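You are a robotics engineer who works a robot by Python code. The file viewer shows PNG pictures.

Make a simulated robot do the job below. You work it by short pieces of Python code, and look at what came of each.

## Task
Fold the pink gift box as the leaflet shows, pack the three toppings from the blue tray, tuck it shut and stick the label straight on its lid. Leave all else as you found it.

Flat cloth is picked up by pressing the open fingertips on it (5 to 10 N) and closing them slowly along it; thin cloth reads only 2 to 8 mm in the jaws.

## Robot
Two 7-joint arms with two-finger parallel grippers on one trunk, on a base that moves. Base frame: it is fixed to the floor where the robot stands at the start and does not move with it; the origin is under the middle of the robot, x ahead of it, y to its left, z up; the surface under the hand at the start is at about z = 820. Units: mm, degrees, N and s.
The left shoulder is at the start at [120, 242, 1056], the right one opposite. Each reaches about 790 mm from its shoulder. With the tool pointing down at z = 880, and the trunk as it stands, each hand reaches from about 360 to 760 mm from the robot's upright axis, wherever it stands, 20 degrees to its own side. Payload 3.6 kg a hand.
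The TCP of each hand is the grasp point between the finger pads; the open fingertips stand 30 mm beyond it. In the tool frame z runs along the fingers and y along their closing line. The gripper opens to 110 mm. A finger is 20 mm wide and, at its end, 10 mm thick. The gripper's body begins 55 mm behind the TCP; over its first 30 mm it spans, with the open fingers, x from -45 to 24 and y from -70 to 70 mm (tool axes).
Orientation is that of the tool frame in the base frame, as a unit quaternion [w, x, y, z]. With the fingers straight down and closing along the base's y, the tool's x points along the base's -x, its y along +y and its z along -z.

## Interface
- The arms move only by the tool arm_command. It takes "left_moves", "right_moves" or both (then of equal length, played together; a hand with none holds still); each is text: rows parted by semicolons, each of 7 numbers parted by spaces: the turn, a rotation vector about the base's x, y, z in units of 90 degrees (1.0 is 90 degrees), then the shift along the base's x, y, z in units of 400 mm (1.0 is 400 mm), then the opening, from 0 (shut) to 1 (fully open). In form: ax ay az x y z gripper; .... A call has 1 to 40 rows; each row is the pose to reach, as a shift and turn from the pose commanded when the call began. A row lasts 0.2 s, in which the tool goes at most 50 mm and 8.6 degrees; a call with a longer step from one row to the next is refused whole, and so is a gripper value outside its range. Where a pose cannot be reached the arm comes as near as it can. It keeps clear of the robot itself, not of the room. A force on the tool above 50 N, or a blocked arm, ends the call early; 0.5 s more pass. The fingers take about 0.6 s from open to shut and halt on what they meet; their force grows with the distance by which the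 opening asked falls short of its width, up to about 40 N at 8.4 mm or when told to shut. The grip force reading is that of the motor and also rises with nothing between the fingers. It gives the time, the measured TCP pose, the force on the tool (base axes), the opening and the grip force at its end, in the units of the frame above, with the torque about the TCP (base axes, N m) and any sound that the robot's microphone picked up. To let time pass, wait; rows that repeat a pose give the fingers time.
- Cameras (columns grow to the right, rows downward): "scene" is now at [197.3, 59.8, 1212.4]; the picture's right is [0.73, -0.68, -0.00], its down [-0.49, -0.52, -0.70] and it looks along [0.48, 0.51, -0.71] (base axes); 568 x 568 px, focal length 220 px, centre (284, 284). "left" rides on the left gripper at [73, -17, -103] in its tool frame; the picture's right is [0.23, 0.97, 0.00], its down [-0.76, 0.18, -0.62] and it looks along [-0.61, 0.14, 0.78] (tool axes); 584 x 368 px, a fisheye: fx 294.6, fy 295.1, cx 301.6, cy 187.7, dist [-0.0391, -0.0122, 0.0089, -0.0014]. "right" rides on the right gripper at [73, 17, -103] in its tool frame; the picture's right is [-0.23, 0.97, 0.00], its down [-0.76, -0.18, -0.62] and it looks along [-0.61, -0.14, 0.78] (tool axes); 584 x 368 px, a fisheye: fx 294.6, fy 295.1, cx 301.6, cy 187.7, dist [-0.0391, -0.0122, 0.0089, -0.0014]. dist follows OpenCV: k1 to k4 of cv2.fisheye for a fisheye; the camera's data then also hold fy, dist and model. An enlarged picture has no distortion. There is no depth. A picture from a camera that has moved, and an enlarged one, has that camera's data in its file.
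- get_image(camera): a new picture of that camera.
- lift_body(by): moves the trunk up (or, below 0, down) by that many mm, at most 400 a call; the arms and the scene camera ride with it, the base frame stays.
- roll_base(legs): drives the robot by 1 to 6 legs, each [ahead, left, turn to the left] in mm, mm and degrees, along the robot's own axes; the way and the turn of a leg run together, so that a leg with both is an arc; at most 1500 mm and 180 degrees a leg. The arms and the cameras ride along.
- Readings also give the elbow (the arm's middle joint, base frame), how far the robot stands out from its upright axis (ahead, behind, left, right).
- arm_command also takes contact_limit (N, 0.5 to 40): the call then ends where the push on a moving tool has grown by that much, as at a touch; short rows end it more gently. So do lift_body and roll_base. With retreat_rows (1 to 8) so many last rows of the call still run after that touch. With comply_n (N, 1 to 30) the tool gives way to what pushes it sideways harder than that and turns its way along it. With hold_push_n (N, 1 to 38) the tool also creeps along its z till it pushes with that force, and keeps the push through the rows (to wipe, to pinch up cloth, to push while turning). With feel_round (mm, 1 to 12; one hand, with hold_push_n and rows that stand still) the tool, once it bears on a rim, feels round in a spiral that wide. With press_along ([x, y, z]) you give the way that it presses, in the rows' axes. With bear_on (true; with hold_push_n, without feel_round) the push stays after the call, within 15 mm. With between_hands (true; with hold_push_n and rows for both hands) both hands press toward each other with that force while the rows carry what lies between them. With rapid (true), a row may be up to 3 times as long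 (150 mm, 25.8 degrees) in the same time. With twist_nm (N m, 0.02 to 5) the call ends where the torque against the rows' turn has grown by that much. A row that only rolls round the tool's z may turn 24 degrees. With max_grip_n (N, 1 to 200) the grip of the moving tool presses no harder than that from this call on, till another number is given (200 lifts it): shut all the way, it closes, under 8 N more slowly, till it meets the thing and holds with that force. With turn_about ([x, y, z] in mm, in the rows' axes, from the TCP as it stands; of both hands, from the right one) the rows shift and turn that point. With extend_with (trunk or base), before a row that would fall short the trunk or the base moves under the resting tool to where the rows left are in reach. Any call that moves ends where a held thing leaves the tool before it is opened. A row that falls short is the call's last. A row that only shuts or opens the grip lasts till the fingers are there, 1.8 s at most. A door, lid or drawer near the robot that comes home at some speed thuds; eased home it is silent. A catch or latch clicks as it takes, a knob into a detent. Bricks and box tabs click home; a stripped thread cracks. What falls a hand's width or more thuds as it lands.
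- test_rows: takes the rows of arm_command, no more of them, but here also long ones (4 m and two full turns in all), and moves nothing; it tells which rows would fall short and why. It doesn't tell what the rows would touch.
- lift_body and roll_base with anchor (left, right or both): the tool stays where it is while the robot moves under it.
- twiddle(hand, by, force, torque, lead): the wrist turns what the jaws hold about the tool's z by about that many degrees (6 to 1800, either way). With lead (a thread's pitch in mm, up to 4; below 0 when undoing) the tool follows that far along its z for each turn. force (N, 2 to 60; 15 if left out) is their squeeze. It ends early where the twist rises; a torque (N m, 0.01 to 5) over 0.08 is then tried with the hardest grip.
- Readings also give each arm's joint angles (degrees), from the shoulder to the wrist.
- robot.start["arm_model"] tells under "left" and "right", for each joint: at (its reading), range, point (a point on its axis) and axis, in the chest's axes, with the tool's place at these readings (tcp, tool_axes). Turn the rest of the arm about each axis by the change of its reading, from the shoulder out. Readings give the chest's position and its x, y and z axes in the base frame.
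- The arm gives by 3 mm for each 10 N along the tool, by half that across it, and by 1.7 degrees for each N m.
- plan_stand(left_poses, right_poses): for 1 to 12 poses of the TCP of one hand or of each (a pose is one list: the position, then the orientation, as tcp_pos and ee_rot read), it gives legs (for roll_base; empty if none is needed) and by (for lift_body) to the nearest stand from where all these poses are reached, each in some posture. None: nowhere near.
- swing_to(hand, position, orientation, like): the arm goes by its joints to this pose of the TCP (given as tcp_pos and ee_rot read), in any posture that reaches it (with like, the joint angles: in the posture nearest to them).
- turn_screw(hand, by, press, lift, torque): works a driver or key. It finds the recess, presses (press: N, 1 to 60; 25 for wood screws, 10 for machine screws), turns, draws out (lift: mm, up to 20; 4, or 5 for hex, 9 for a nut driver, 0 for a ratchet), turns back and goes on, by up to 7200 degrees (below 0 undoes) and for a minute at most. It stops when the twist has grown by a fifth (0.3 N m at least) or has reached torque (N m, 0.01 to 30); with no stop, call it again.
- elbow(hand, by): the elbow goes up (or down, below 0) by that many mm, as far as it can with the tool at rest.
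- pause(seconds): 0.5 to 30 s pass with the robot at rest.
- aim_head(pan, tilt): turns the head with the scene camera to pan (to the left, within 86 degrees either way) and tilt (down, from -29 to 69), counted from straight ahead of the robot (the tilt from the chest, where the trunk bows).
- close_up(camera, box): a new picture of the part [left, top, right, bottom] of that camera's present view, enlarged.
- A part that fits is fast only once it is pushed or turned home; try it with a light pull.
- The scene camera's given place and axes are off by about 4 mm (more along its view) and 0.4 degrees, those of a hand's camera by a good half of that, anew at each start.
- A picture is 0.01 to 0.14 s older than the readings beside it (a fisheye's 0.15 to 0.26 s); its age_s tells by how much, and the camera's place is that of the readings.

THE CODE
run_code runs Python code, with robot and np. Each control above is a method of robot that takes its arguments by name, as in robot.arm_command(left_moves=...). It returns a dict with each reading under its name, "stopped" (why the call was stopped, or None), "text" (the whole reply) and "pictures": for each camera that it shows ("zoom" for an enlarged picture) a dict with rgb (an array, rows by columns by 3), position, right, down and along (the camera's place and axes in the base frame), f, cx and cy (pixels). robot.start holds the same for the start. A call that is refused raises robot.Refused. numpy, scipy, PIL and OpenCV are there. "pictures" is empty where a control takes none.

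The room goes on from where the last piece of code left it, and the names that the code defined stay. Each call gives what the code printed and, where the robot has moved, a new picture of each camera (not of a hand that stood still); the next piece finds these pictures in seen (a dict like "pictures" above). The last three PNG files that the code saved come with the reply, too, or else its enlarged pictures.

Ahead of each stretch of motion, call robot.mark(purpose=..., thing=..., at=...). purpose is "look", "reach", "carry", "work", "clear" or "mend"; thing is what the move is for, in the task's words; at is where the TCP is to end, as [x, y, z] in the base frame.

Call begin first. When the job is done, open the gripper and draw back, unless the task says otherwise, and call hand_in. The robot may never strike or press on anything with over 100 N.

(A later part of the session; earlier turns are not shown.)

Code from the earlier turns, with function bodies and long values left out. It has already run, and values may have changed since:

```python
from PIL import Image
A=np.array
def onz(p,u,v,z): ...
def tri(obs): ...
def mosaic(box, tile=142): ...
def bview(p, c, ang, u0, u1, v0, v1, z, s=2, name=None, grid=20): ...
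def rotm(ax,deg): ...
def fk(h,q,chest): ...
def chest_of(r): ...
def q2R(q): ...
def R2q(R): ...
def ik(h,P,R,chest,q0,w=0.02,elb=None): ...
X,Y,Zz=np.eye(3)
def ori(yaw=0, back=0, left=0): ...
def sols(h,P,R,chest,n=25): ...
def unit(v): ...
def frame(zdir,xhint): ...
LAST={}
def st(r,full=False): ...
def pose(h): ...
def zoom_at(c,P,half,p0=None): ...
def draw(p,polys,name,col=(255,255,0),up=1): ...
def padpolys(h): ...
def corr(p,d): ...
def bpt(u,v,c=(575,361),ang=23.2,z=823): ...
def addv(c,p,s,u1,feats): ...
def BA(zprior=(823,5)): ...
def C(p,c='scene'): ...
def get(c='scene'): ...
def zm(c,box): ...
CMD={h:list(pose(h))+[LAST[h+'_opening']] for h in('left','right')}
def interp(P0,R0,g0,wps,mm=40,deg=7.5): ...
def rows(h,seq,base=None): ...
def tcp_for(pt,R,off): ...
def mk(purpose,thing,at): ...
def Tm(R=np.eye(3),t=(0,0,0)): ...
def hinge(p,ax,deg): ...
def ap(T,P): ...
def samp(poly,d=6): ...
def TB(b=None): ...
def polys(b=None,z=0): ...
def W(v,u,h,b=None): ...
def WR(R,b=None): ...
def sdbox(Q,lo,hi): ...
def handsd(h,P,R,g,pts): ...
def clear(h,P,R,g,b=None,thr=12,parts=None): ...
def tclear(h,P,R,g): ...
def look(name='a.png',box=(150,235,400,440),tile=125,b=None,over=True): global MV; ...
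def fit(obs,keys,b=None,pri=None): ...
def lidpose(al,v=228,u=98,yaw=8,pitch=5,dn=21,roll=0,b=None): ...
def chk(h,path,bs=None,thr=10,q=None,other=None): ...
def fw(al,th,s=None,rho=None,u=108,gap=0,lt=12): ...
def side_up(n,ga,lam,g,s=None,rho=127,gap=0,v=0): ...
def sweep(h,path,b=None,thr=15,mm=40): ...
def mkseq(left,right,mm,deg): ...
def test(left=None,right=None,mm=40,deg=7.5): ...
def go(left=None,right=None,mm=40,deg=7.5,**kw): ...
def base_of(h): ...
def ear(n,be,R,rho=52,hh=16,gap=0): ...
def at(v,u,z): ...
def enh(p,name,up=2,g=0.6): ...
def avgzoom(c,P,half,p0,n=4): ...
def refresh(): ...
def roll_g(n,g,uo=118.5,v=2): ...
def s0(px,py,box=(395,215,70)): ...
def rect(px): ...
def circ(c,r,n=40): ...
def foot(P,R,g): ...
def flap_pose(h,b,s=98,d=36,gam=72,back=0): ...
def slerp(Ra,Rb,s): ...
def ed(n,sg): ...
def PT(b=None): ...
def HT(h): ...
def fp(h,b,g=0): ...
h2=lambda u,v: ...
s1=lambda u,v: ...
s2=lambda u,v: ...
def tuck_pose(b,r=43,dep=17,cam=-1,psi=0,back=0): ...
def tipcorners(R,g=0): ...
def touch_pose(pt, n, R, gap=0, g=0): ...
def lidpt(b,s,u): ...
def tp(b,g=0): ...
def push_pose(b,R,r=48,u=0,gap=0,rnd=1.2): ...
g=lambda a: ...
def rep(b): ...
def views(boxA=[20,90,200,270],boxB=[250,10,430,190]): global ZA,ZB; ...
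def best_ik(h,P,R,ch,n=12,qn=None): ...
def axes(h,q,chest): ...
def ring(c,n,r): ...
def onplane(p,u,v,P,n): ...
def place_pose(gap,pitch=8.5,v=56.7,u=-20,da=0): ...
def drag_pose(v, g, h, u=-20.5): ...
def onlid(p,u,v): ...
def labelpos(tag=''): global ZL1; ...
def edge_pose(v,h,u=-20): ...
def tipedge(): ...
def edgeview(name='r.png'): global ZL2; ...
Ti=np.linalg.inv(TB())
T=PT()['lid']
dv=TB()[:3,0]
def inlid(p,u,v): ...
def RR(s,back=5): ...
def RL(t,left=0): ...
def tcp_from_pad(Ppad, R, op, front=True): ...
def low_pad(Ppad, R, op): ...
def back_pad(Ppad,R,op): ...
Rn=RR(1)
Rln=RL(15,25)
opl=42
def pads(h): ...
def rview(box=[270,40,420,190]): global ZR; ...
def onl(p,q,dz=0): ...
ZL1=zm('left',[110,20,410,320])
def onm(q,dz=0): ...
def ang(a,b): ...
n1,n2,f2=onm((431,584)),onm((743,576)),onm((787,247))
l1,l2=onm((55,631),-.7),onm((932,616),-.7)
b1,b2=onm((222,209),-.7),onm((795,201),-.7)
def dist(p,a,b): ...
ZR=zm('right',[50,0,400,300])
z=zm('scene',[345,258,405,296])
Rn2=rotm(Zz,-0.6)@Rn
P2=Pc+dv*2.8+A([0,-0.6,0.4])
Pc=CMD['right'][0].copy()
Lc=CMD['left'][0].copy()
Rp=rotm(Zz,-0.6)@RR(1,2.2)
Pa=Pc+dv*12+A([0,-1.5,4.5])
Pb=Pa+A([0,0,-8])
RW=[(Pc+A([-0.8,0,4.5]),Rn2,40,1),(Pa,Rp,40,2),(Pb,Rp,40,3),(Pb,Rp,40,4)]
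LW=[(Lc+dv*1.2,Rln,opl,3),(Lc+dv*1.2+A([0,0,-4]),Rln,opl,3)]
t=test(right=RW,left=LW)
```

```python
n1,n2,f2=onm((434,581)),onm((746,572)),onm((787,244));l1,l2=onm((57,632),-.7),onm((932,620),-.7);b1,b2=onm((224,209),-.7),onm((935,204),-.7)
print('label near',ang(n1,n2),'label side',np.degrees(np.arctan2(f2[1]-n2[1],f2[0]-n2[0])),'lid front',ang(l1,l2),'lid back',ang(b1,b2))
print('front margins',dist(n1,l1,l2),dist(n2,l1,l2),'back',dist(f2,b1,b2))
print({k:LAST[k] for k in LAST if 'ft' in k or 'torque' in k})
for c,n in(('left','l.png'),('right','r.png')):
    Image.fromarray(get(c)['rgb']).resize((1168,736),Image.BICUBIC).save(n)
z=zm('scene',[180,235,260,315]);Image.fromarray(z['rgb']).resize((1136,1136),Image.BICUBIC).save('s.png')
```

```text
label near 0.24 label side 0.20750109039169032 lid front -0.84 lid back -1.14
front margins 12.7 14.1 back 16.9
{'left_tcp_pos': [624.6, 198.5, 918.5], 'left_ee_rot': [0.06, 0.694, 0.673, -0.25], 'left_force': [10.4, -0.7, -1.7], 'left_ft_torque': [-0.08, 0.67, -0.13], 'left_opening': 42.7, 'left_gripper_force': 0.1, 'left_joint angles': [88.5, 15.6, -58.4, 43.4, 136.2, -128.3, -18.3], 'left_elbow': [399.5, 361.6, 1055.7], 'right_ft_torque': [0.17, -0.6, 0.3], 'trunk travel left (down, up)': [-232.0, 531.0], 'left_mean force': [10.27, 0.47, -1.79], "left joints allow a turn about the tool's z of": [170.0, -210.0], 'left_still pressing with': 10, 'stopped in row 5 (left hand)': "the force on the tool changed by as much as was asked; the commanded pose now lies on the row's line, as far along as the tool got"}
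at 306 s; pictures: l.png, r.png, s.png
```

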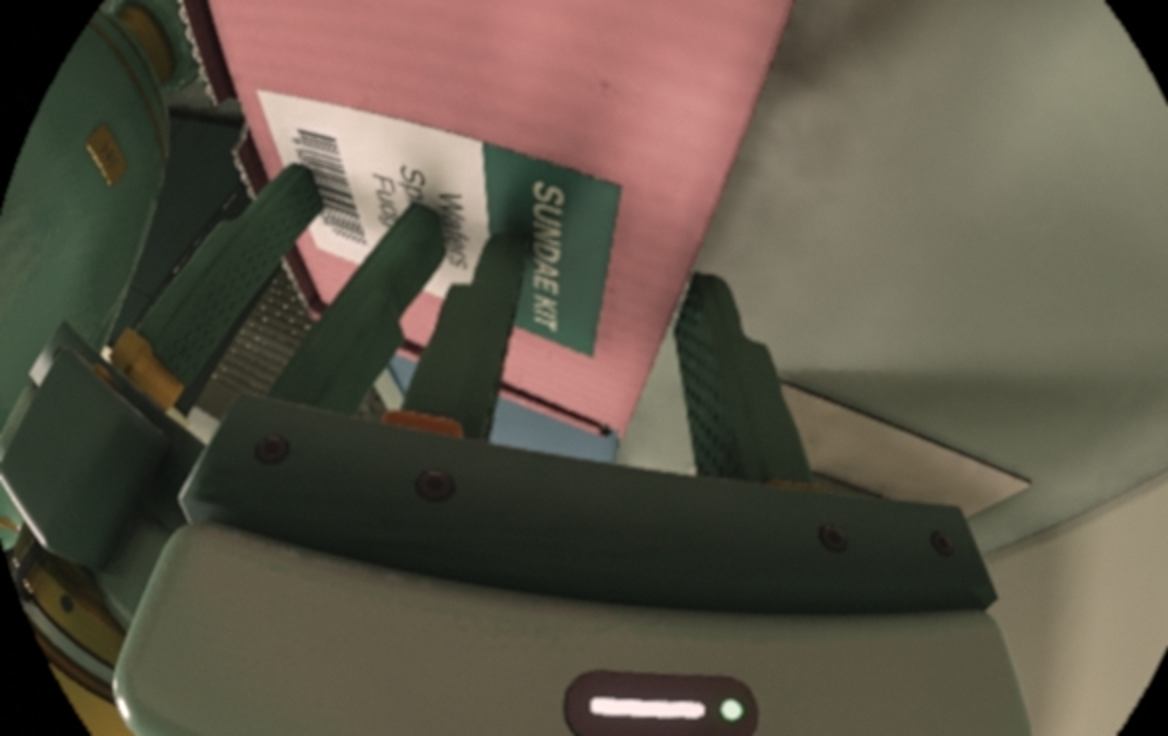

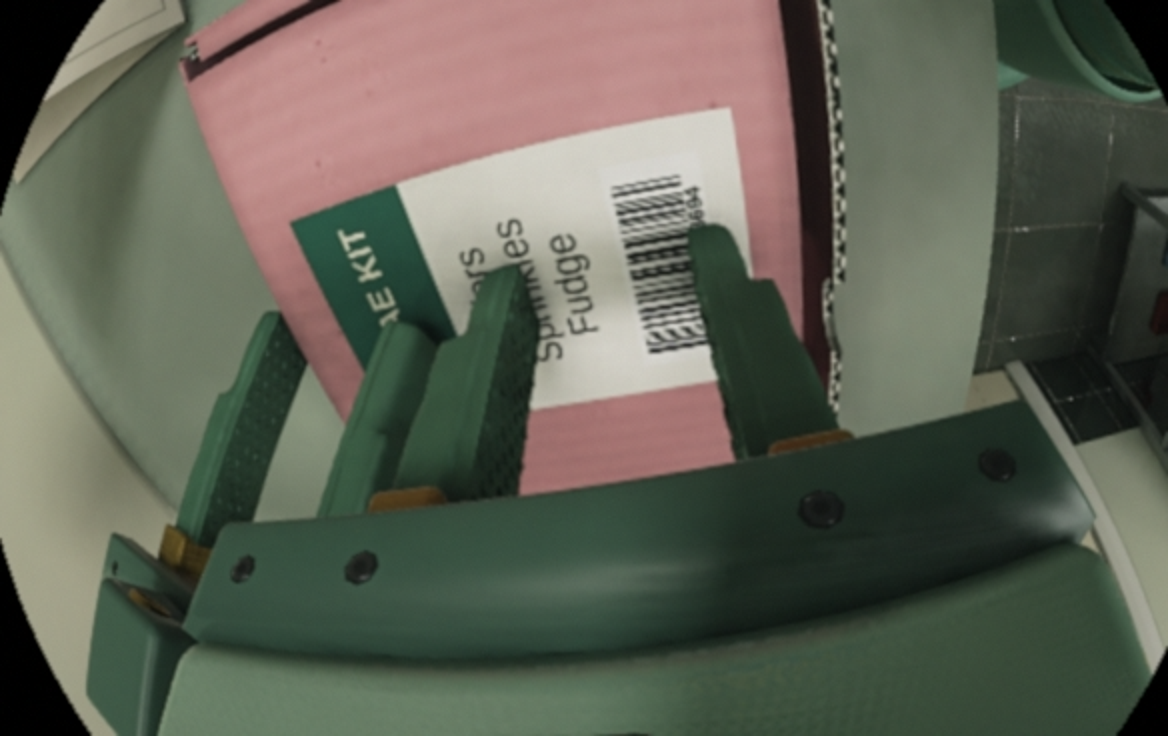

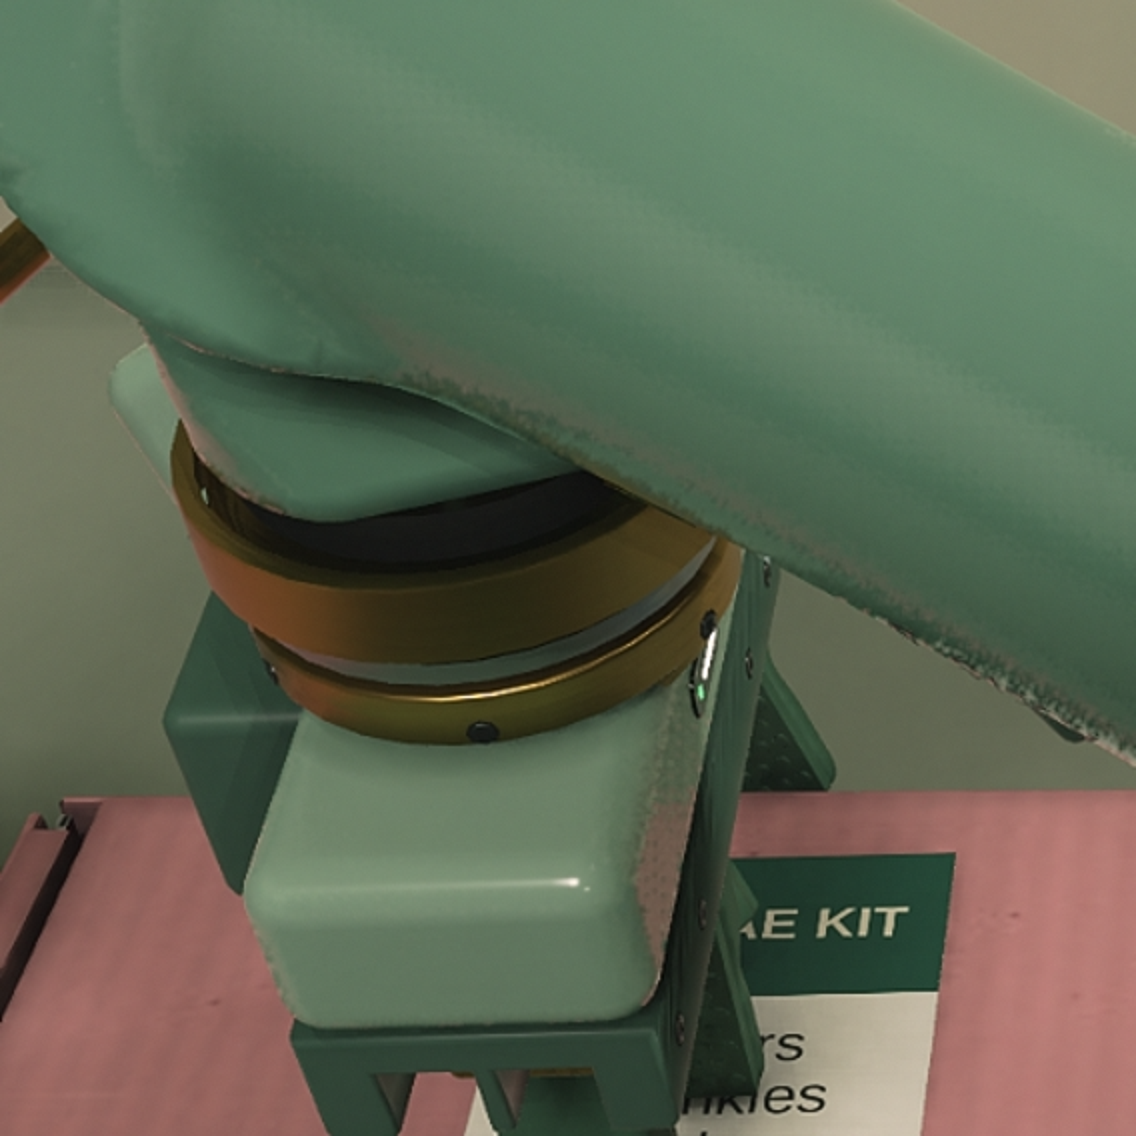

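```python
for q in [(1128,662),(1148,400),(1116,850),(1112,662)]:
    print(q,np.round(ap(Ti,onz(ZR,*h2(*q),822.4+72.5)),1))
for q in [(950,374),(1058,380),(201,549),(100,565)]:
    print(q,onl(ZR,q))
for q in [(700,651),(300,657),(960,648)]: print(q,np.round(ap(Ti,onz(MV,*q,822.4+72.5)),1))
for q in [(92,820),(988,809)]: print(q,np.round(ap(Ti,onz(MV,*q,819.7)),1))
print(CMD['right'][0],pose('right')[0],CMD['left'][0],pose('left')[0])
```

```text
(1128, 662) [-77.1  -9.   72.5]
(1148, 400) [-77.8 -47.4  72.5]
(1116, 850) [-76.6  30.1  72.5]
(1112, 662) [-74.7  -9.5  72.5]
(950, 374) [-54.  -54.6  68.4]
(1058, 380) [-67.8 -50.9  67.9]
(201, 549) [ 58.8 -54.5  72.3]
(100, 565) [ 76.1 -55.6  72.9]
(700, 651) [-80.  -49.4  72.5]
(300, 657) [-78.8  43.1  72.5]
(960, 648) [ -81.1 -109.9   72.5]
(92, 820) [-72.6 117.5  -2.7]
(988, 809) [ -76.8 -113.3   -2.7]
[536.59058577 181.91774255 921.0289558 ] [536.3 183.4 922.2] [624.36999135 197.06543098 917.6149296 ] [624.6 198.5 918.5]
at 306 s; pictures: none, as the robot has not moved
```

```python
Pc=CMD['right'][0].copy();Lc=CMD['left'][0].copy()
offR=A([1.2,0.7,-3.4])
Rb=rotm(Zz,-1.0)@RR(1,12)
Pblk=tcp_from_pad(W(-80.3,-22,64),Rb,40)-offR
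Rl2=rotm(Zz,-0.8)@Rln
RW=[(Pc+A([-1.5,0,9]),Rp,40,1),(Pblk+A([-1,0,13]),Rb,40,2),(Pblk,Rb,40,2)]
LW=[(Lc+A([0.5,0,4.5]),Rl2,opl,2)]
t=test(right=RW,left=LW)
if 'every row' in t:
    mk('clear','label',Pblk)
    r=go(right=RW,left=LW)
    print(pads('right'));print(pads('left'))
    rview([120,30,420,240]);look('a.png',(160,268,285,360),tile=63,over=False)
```

```text
5 rows: every row is in reach
time_s: 307.8 | left_tcp_pos: [625.4, 197.1, 922.6] | left_force: [0.3, 0.4, 0.0] | left_opening: 42.7 | left_gripper_force: 0.0 | left_joint angles: [88.6, 16.0, -58.2, 44.7, 135.9, -128.1, -18.4] | right_tcp_pos: [493.5, 178.3, 917.6] | right_force: [-0.6, -0.8, -0.4] | right_opening: 40.1 | right_gripper_force: 0.2 | right_joint angles: [84.3, -12.1, -70.6, 75.9, 103.1, -133.8, 36.6] | stops so far: 1, the hardest at 87 N
    left off [0.5 0.  0.5] 0.4
    right off [ 3.1 -0.2 -5.7] 1.0
[[-39.1 -13.9  69.9]
 [-39.4 -33.9  70.2]
 [-78.3 -13.4  61.5]
 [-78.6 -33.4  61.8]]
[[ 38.6 -26.2  83.4]
 [ 38.7  -8.1  74.8]
 [ 79.7 -31.4  73.2]
 [ 79.9 -13.3  64.7]]
at 308 s; pictures: scene, right, left, r.png, a.png
```

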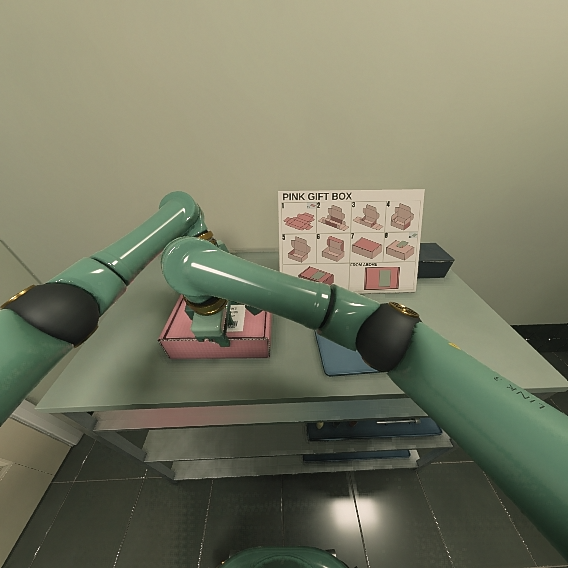

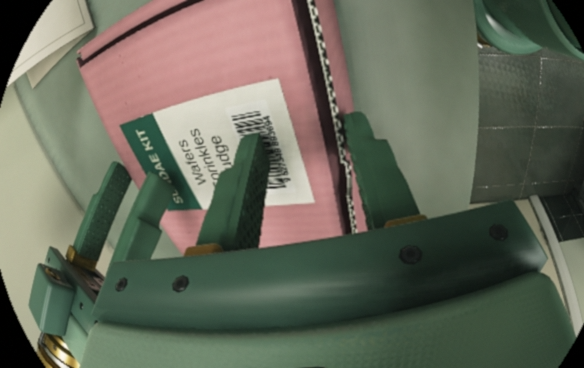

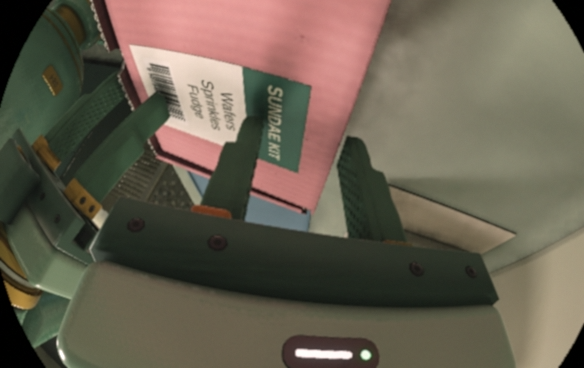

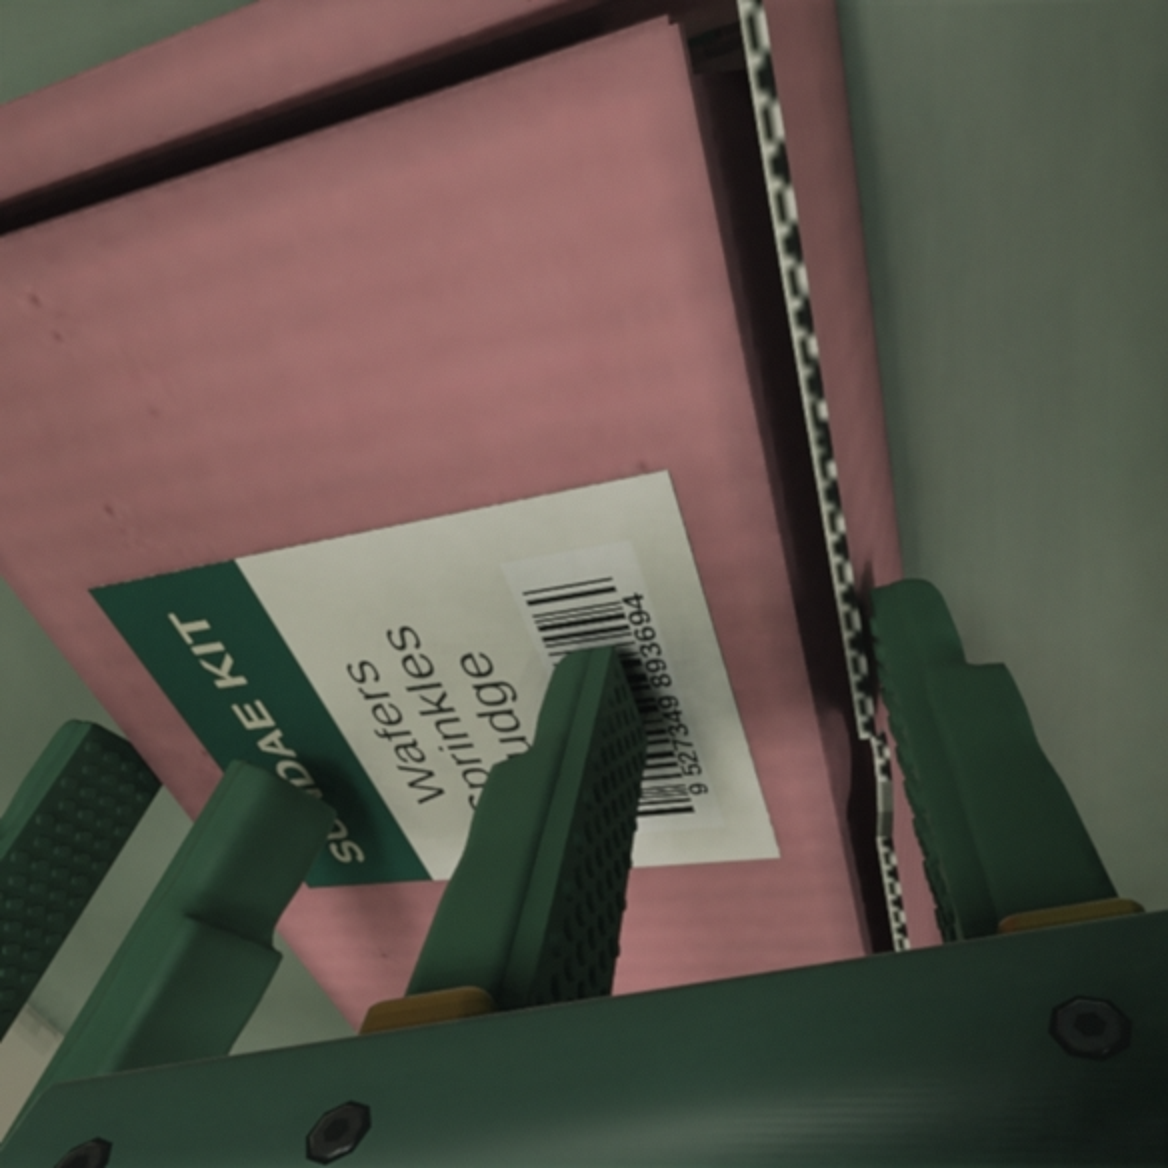

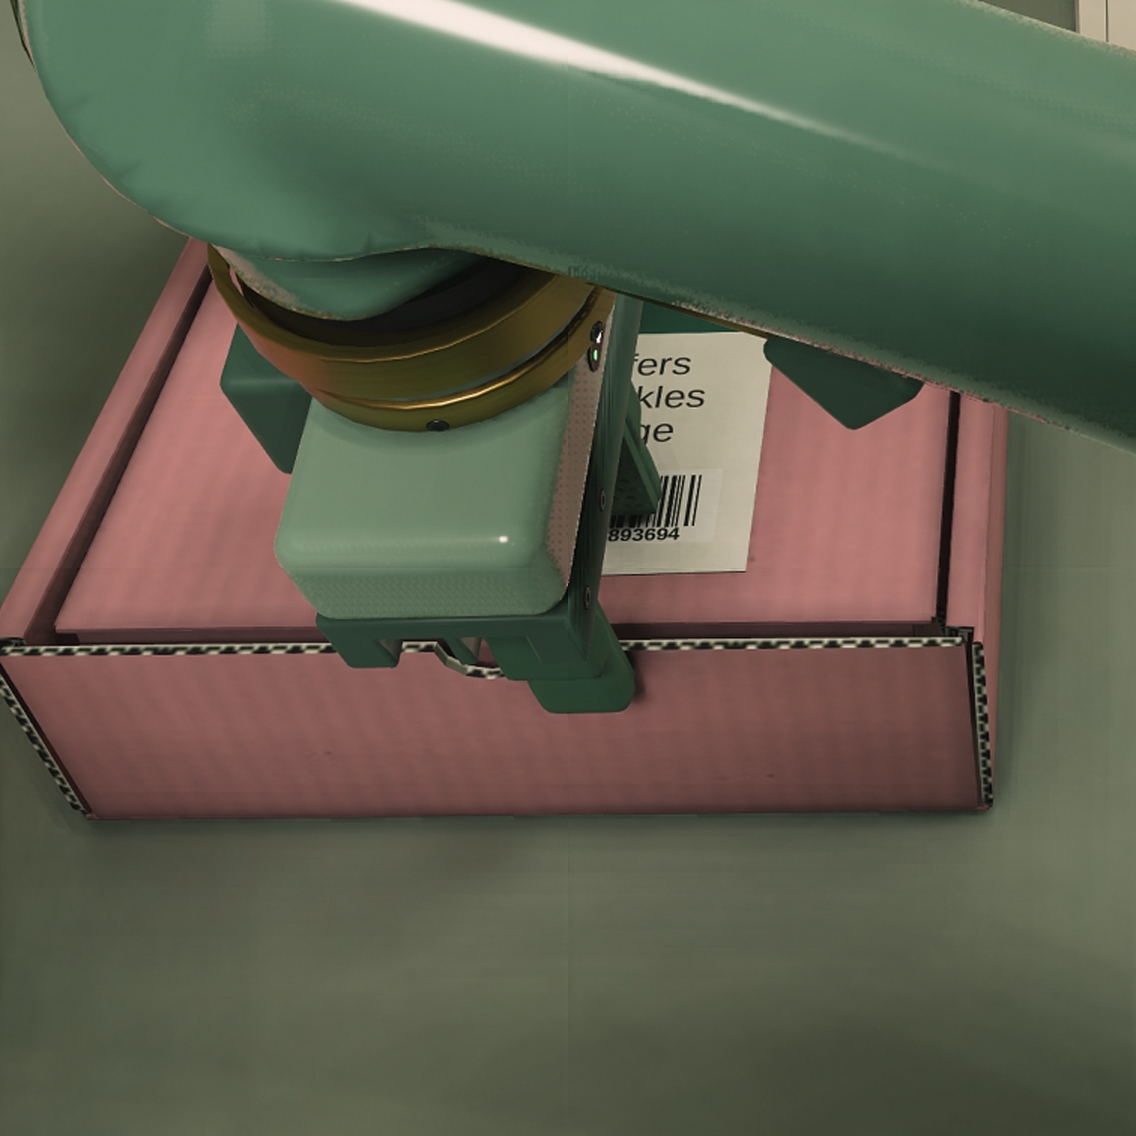

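```python
Pc=CMD['right'][0].copy();Lc=CMD['left'][0].copy()
L2=Lc-dv*11.5+A([0,-1,0])
mk('work','pink gift box',L2)
r=go(right=[(Pc+A([0.5,0,1.5]),Rb,40,1)],left=[(L2,Rl2,opl,4)],contact_limit=8)
print(pads('right'));print(pads('left'))
rview([120,30,420,240]);look('a.png',(160,268,285,360),tile=63,over=False)
```

```text
time_s: 309.0 | left_tcp_pos: [616.1, 197.2, 923.8] | left_force: [5.8, 0.1, -0.2] | left_opening: 43.1 | left_gripper_force: 2.7 | left_joint angles: [87.2, 18.9, -58.4, 51.7, 136.4, -127.0, -15.2] | right_tcp_pos: [492.7, 178.8, 919.0] | right_force: [-5.9, -0.6, -1.7] | right_opening: 40.8 | right_gripper_force: 3.0 | right_joint angles: [84.6, -12.2, -70.6, 75.8, 103.9, -134.0, 36.8] | stops so far: 1, the hardest at 87 N
    left off [2.7 1.4 1.7] 0.7
    right off [ 1.8  0.3 -5.8] 1.1
[[-39.6 -13.4  71.2]
 [-39.9 -33.4  71.6]
 [-79.6 -13.   62.9]
 [-79.8 -33.   63.2]]
[[ 29.3 -26.1  84.4]
 [ 29.4  -8.   75.8]
 [ 71.  -31.   74.5]
 [ 71.1 -12.9  65.9]]
at 309 s; pictures: scene, left, r.png, a.png
```

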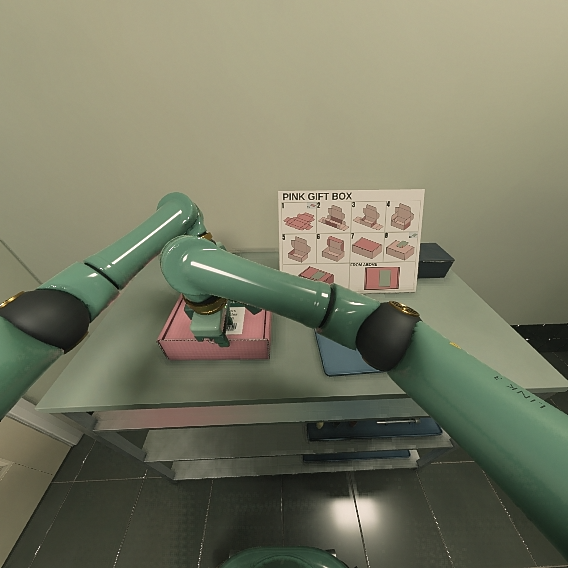

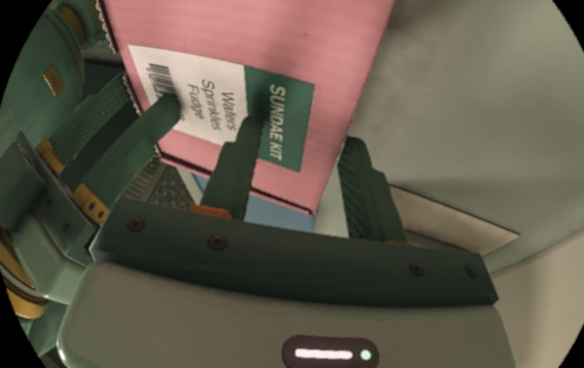

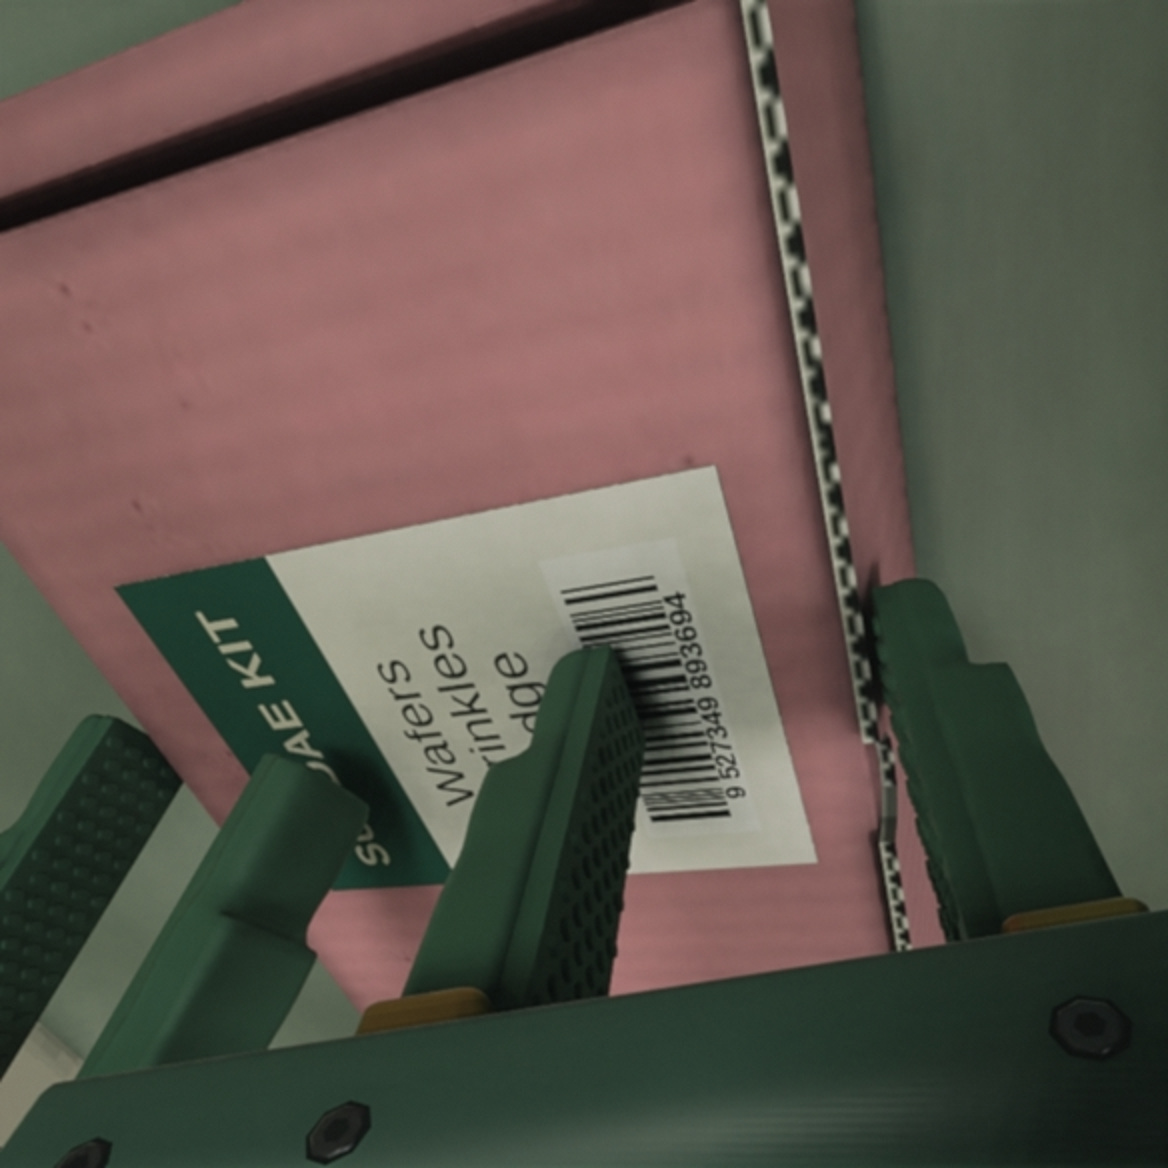

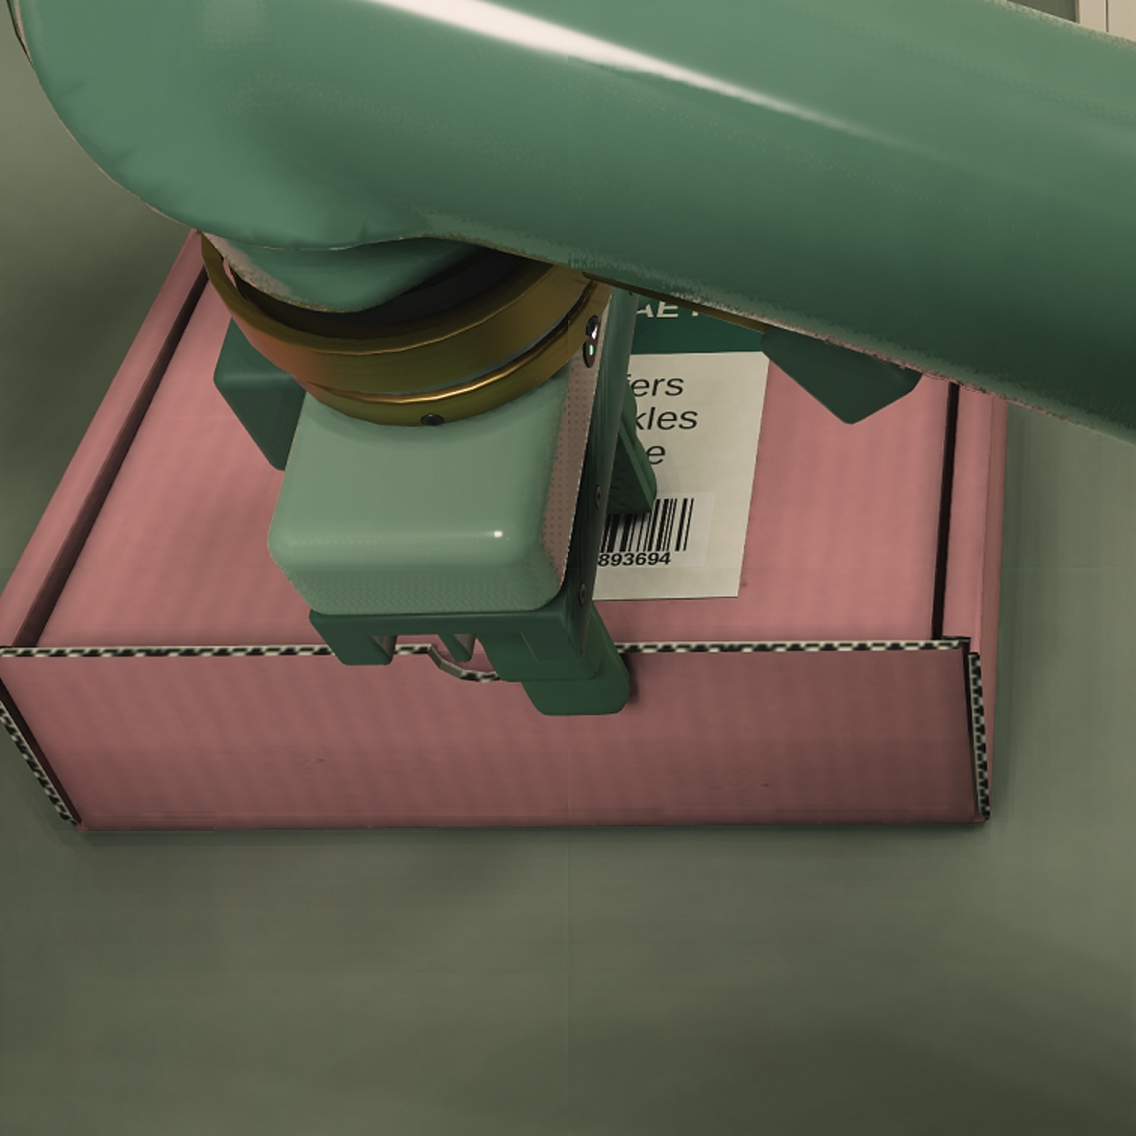

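```python
Pc=CMD['right'][0].copy();Lc=CMD['left'][0].copy()
Rend=ori(60,12,0);Pend=A([440,-110,1020])
Ru=rotm(Zz,1.4)@ori(-90,2,0)
Lh=W(-2,-18.5,70.8+6)-Ru@A([0,0,30])
RW=[(Pc+A([-6,0,4]),Rb,46,1),(Pc+A([-14,-10,36]),Rb,60,1),(Pend,Rend,110,9)]
LW=[(Lc+A([5,0,2]),Rl2,opl,1),(Lc+A([5,0,18]),Rl2,opl,2),(Lh+A([6,0,10]),slerp(Rl2,Ru,0.9),10,7),(Lh,Ru,6,1)]
t=test(right=RW,left=LW)
S=mkseq(LW,RW,40,7.5)
def corners(s): return A([s[0]+s[1]@A([x,y,z]) for x in(-45,0,24,90) for y in np.linspace(-70,70,8) for z in(-55,-85,-120)])
print([round(float(np.min(np.linalg.norm(corners(a)[:,None]-corners(b)[None],axis=2)))) for a,b in zip(S['left'],S['right'])])
if 'every row' in t:
    mk('reach','label',Lh)
    r=go(right=RW,left=LW)
    print(pads('left'))
    labelpos()
```

```text
11 rows: every row is in reach
[25, 37, 36, 47, 72, 99, 124, 146, 165, 180, 197]
time_s: 312.0 | left_tcp_pos: [558.1, 185.5, 928.4] | left_force: [-0.2, 0.3, -0.2] | left_opening: 6.8 | left_gripper_force: 0.0 | left_joint angles: [91.2, 27.1, -72.8, 90.3, 122.1, -125.5, 16.2] | right_tcp_pos: [442.8, -107.3, 1013.4] | right_force: [0.1, 0.4, 0.3] | right_opening: 109.8 | right_gripper_force: 0.1 | right_joint angles: [101.1, 43.3, -70.7, 125.4, 136.5, -132.4, 68.6] | stops so far: 1, the hardest at 87 N
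    left off [ 2.7  1.1 -0.8] 0.4
    right off [ 2.8  2.7 -6.6] 1.1
[[ -2.6 -27.6  75.9]
 [ -2.6  -7.6  75.8]
 [  4.2 -27.6  76.2]
 [  4.2  -7.6  76.1]]
at 312 s; pictures: scene, right, left, a.png, l.png
```

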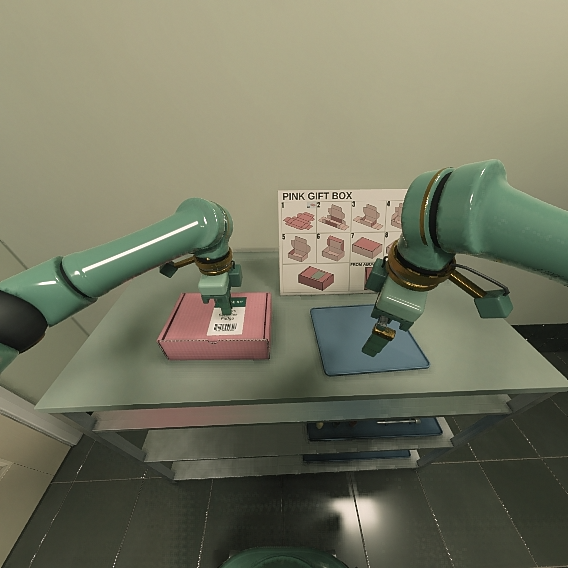

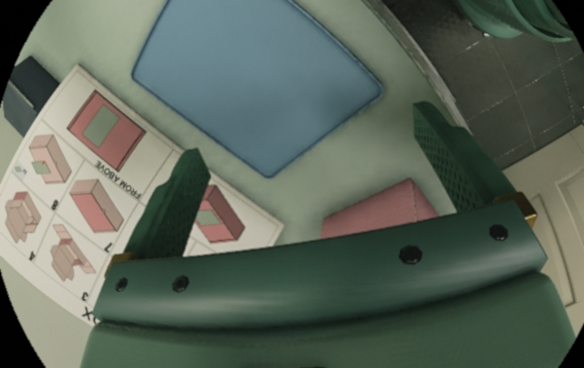

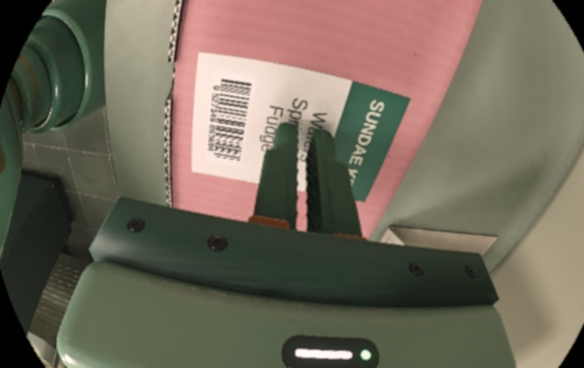

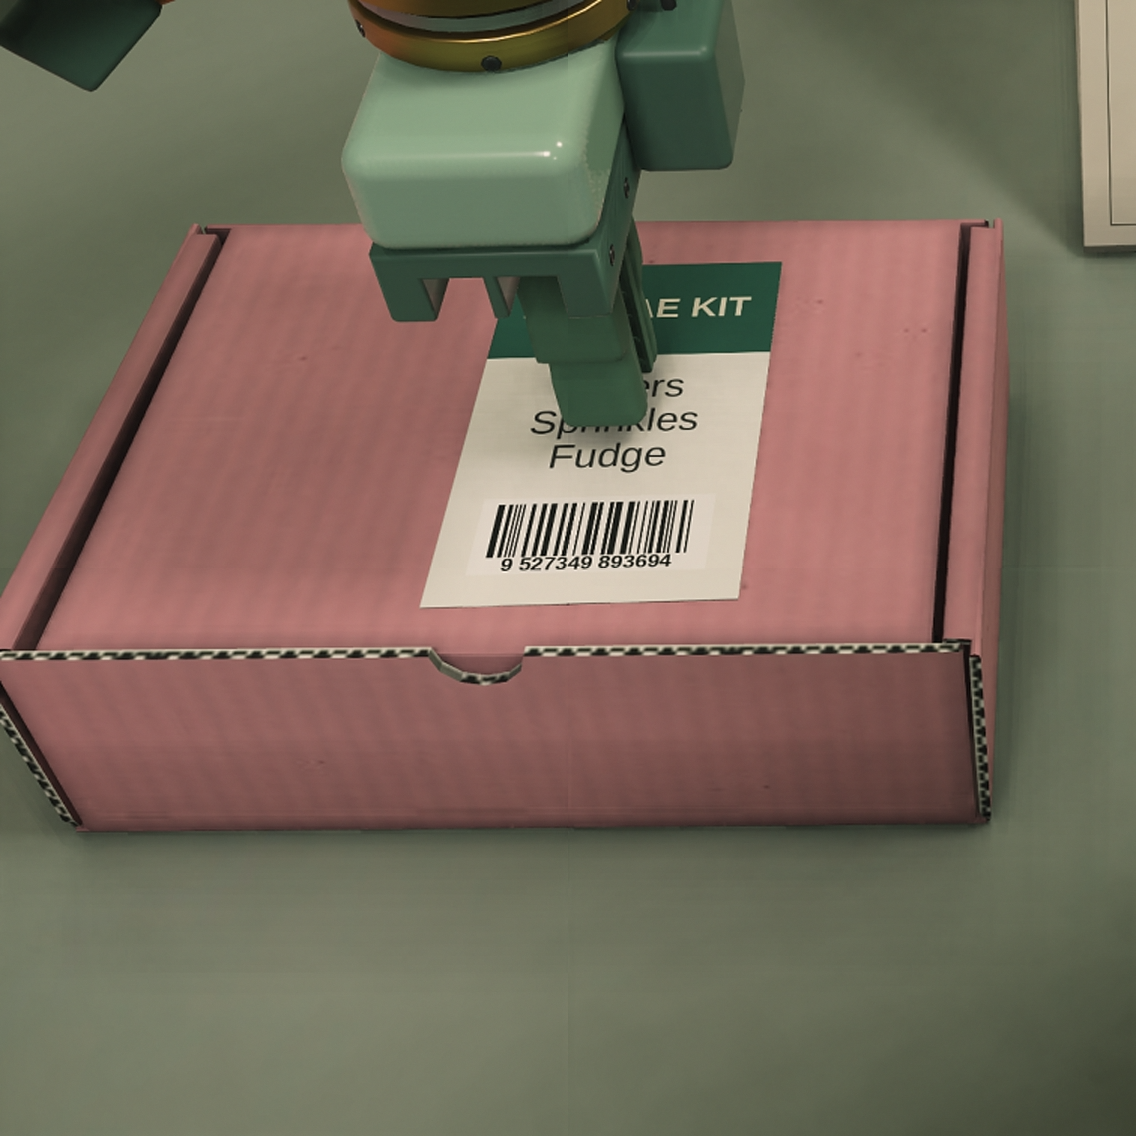

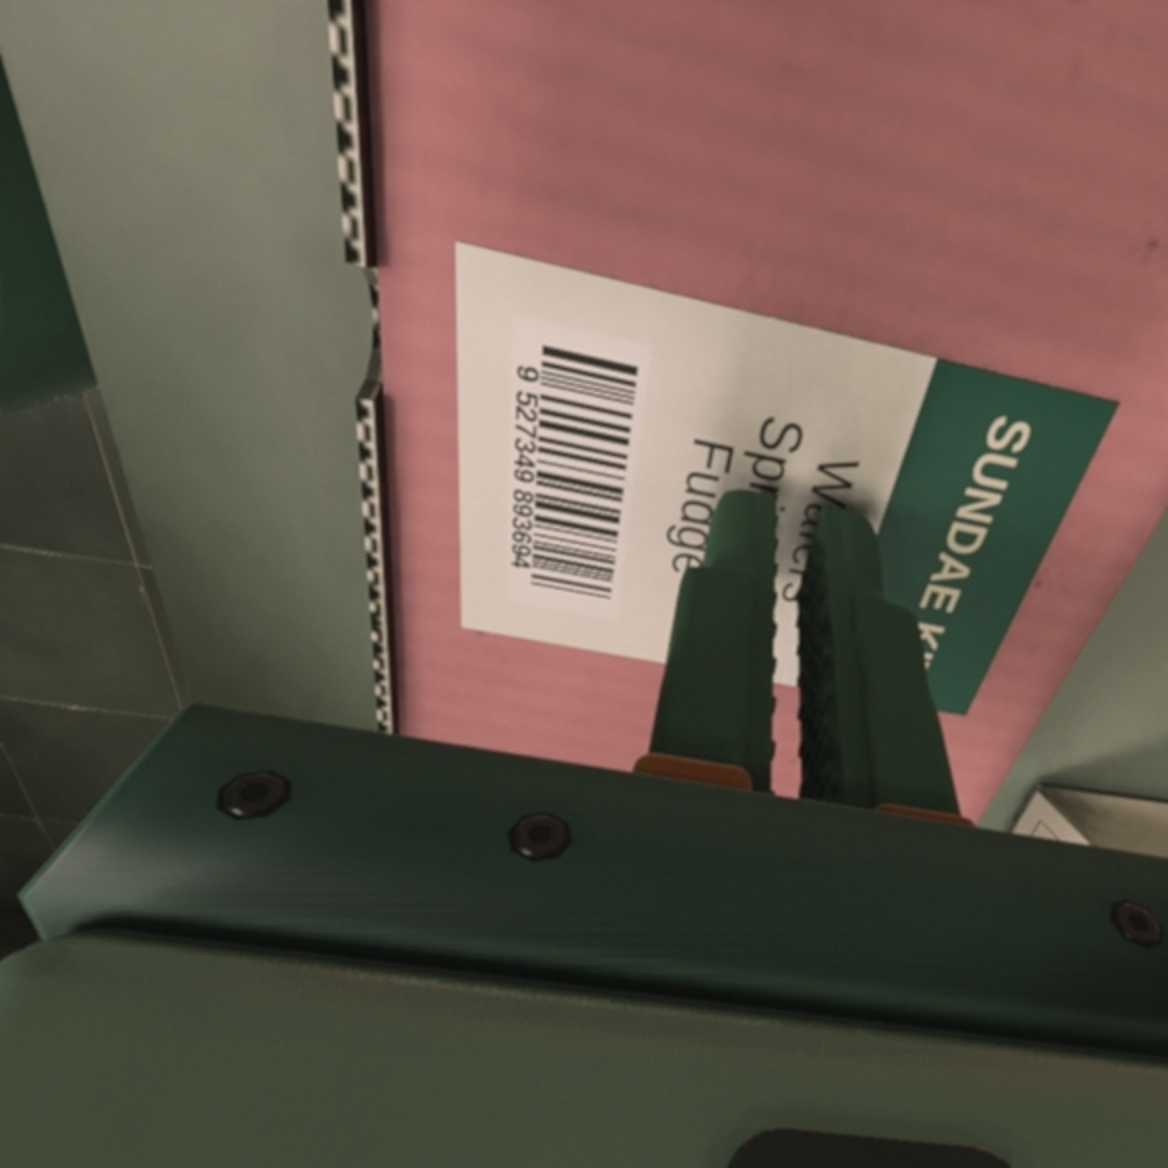

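```python
n1,n2,f2=onm((420,607)),onm((738,598)),onm((782,262));b1,b2=onm((205,226),-.7),onm((990,220),-.7)
r1,r2=onm((932,640),-.7),onm((961,226),-.7);q1,q2=onm((40,648),-.7),onm((230,230),-.7)
sd=lambda a,b:round(float(np.degrees(np.arctan2(b[1]-a[1],b[0]-a[0]))),2)
print(np.round([n1,n2,f2,b1,b2,r1,r2,q1,q2],1))
print('label near',ang(n1,n2),'side',sd(n2,f2),'| lid back',ang(b1,b2),'sides',sd(r1,r2),sd(q1,q2),'back margin',dist(f2,b1,b2))
c=[onl(ZL1,q) for q in[(456,242),(1119,402),(965,715),(462,628)]];print(np.array(c),np.mean(c,0))
print('left cam label sides',sd(c[0],c[1]),sd(c[3],c[2]),'near',ang(c[0],c[3]),'far',ang(c[1],c[2]),'lid back',ang(onl(ZL1,(1166,520),-.7),onl(ZL1,(980,822),-.7)),'front',ang(onl(ZL1,(366,10),-.7),onl(ZL1,(402,730),-.7)))
print(CMD['left'][0],pose('left')[0])
```

```text
[[ -62.2   19.4   68.1]
 [ -62.   -56.2   68.1]
 [  51.2  -56.2   72.1]
 [  71.6  111.5   72.1]
 [  67.3 -114.6   71.9]
 [ -74.7 -103.1   67. ]
 [  65.  -106.3   71.9]
 [ -70.5  106.3   67.1]
 [  69.7  103.8   72. ]]
label near 0.17 side 0.01 | lid back -1.1 sides -1.29 -1.03 back margin 17.1
[[-62.7  19.7  68.1]
 [ 48.2  20.   72. ]
 [ 48.6 -54.2  72. ]
 [-62.5 -54.6  68.1]] [ -7.1   -17.275  70.05 ]
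left cam label sides 0.15 0.21 near 0.15 far 0.31 lid back -1.47 front -1.07
[555.4304963  184.41114465 929.18172481] [558.1 185.5 928.4]
at 312 s; pictures: none, as the robot has not moved
```

```python
Lc=CMD['left'][0].copy()
Lm=Lc-dv*7.5+A([0,0,-3.5]);Lp=Lm+A([0.2,0,-7.2])
mk('work','label',Lp)
r=go(left=[(Lm,Ru,6,1),(Lp,Ru,6,2),(Lp,Ru,6,3),(Lp,Ru,88,11)])
print(pads('left'),LAST['left_ft_torque'])
labelpos()
```

```text
time_s: 315.7 | left_tcp_pos: [550.2, 184.9, 922.3] | left_force: [1.7, 0.7, 8.1] | left_mean force: [1.51, -0.44, 7.18] | left_opening: 87.9 | left_gripper_force: 0.0 | left_joint angles: [90.4, 27.6, -73.2, 91.9, 121.4, -124.7, 16.8] | right_tcp_pos: [442.5, -107.3, 1013.6] | right_force: [-0.4, -0.3, 0.2] | right_mean force: [0.05, -0.1, 0.0] | right_opening: 109.8 | stops so far: 1, the hardest at 87 N
    left off [2.1 0.7 3.8] 0.3
[[-51.1 -28.2  68.4]
 [-51.2  -8.2  68.3]
 [ 36.8 -27.8  71.5]
 [ 36.7  -7.8  71.4]] [0.02, 0.07, -0.01]
at 316 s; pictures: scene, left, a.png, l.png
```

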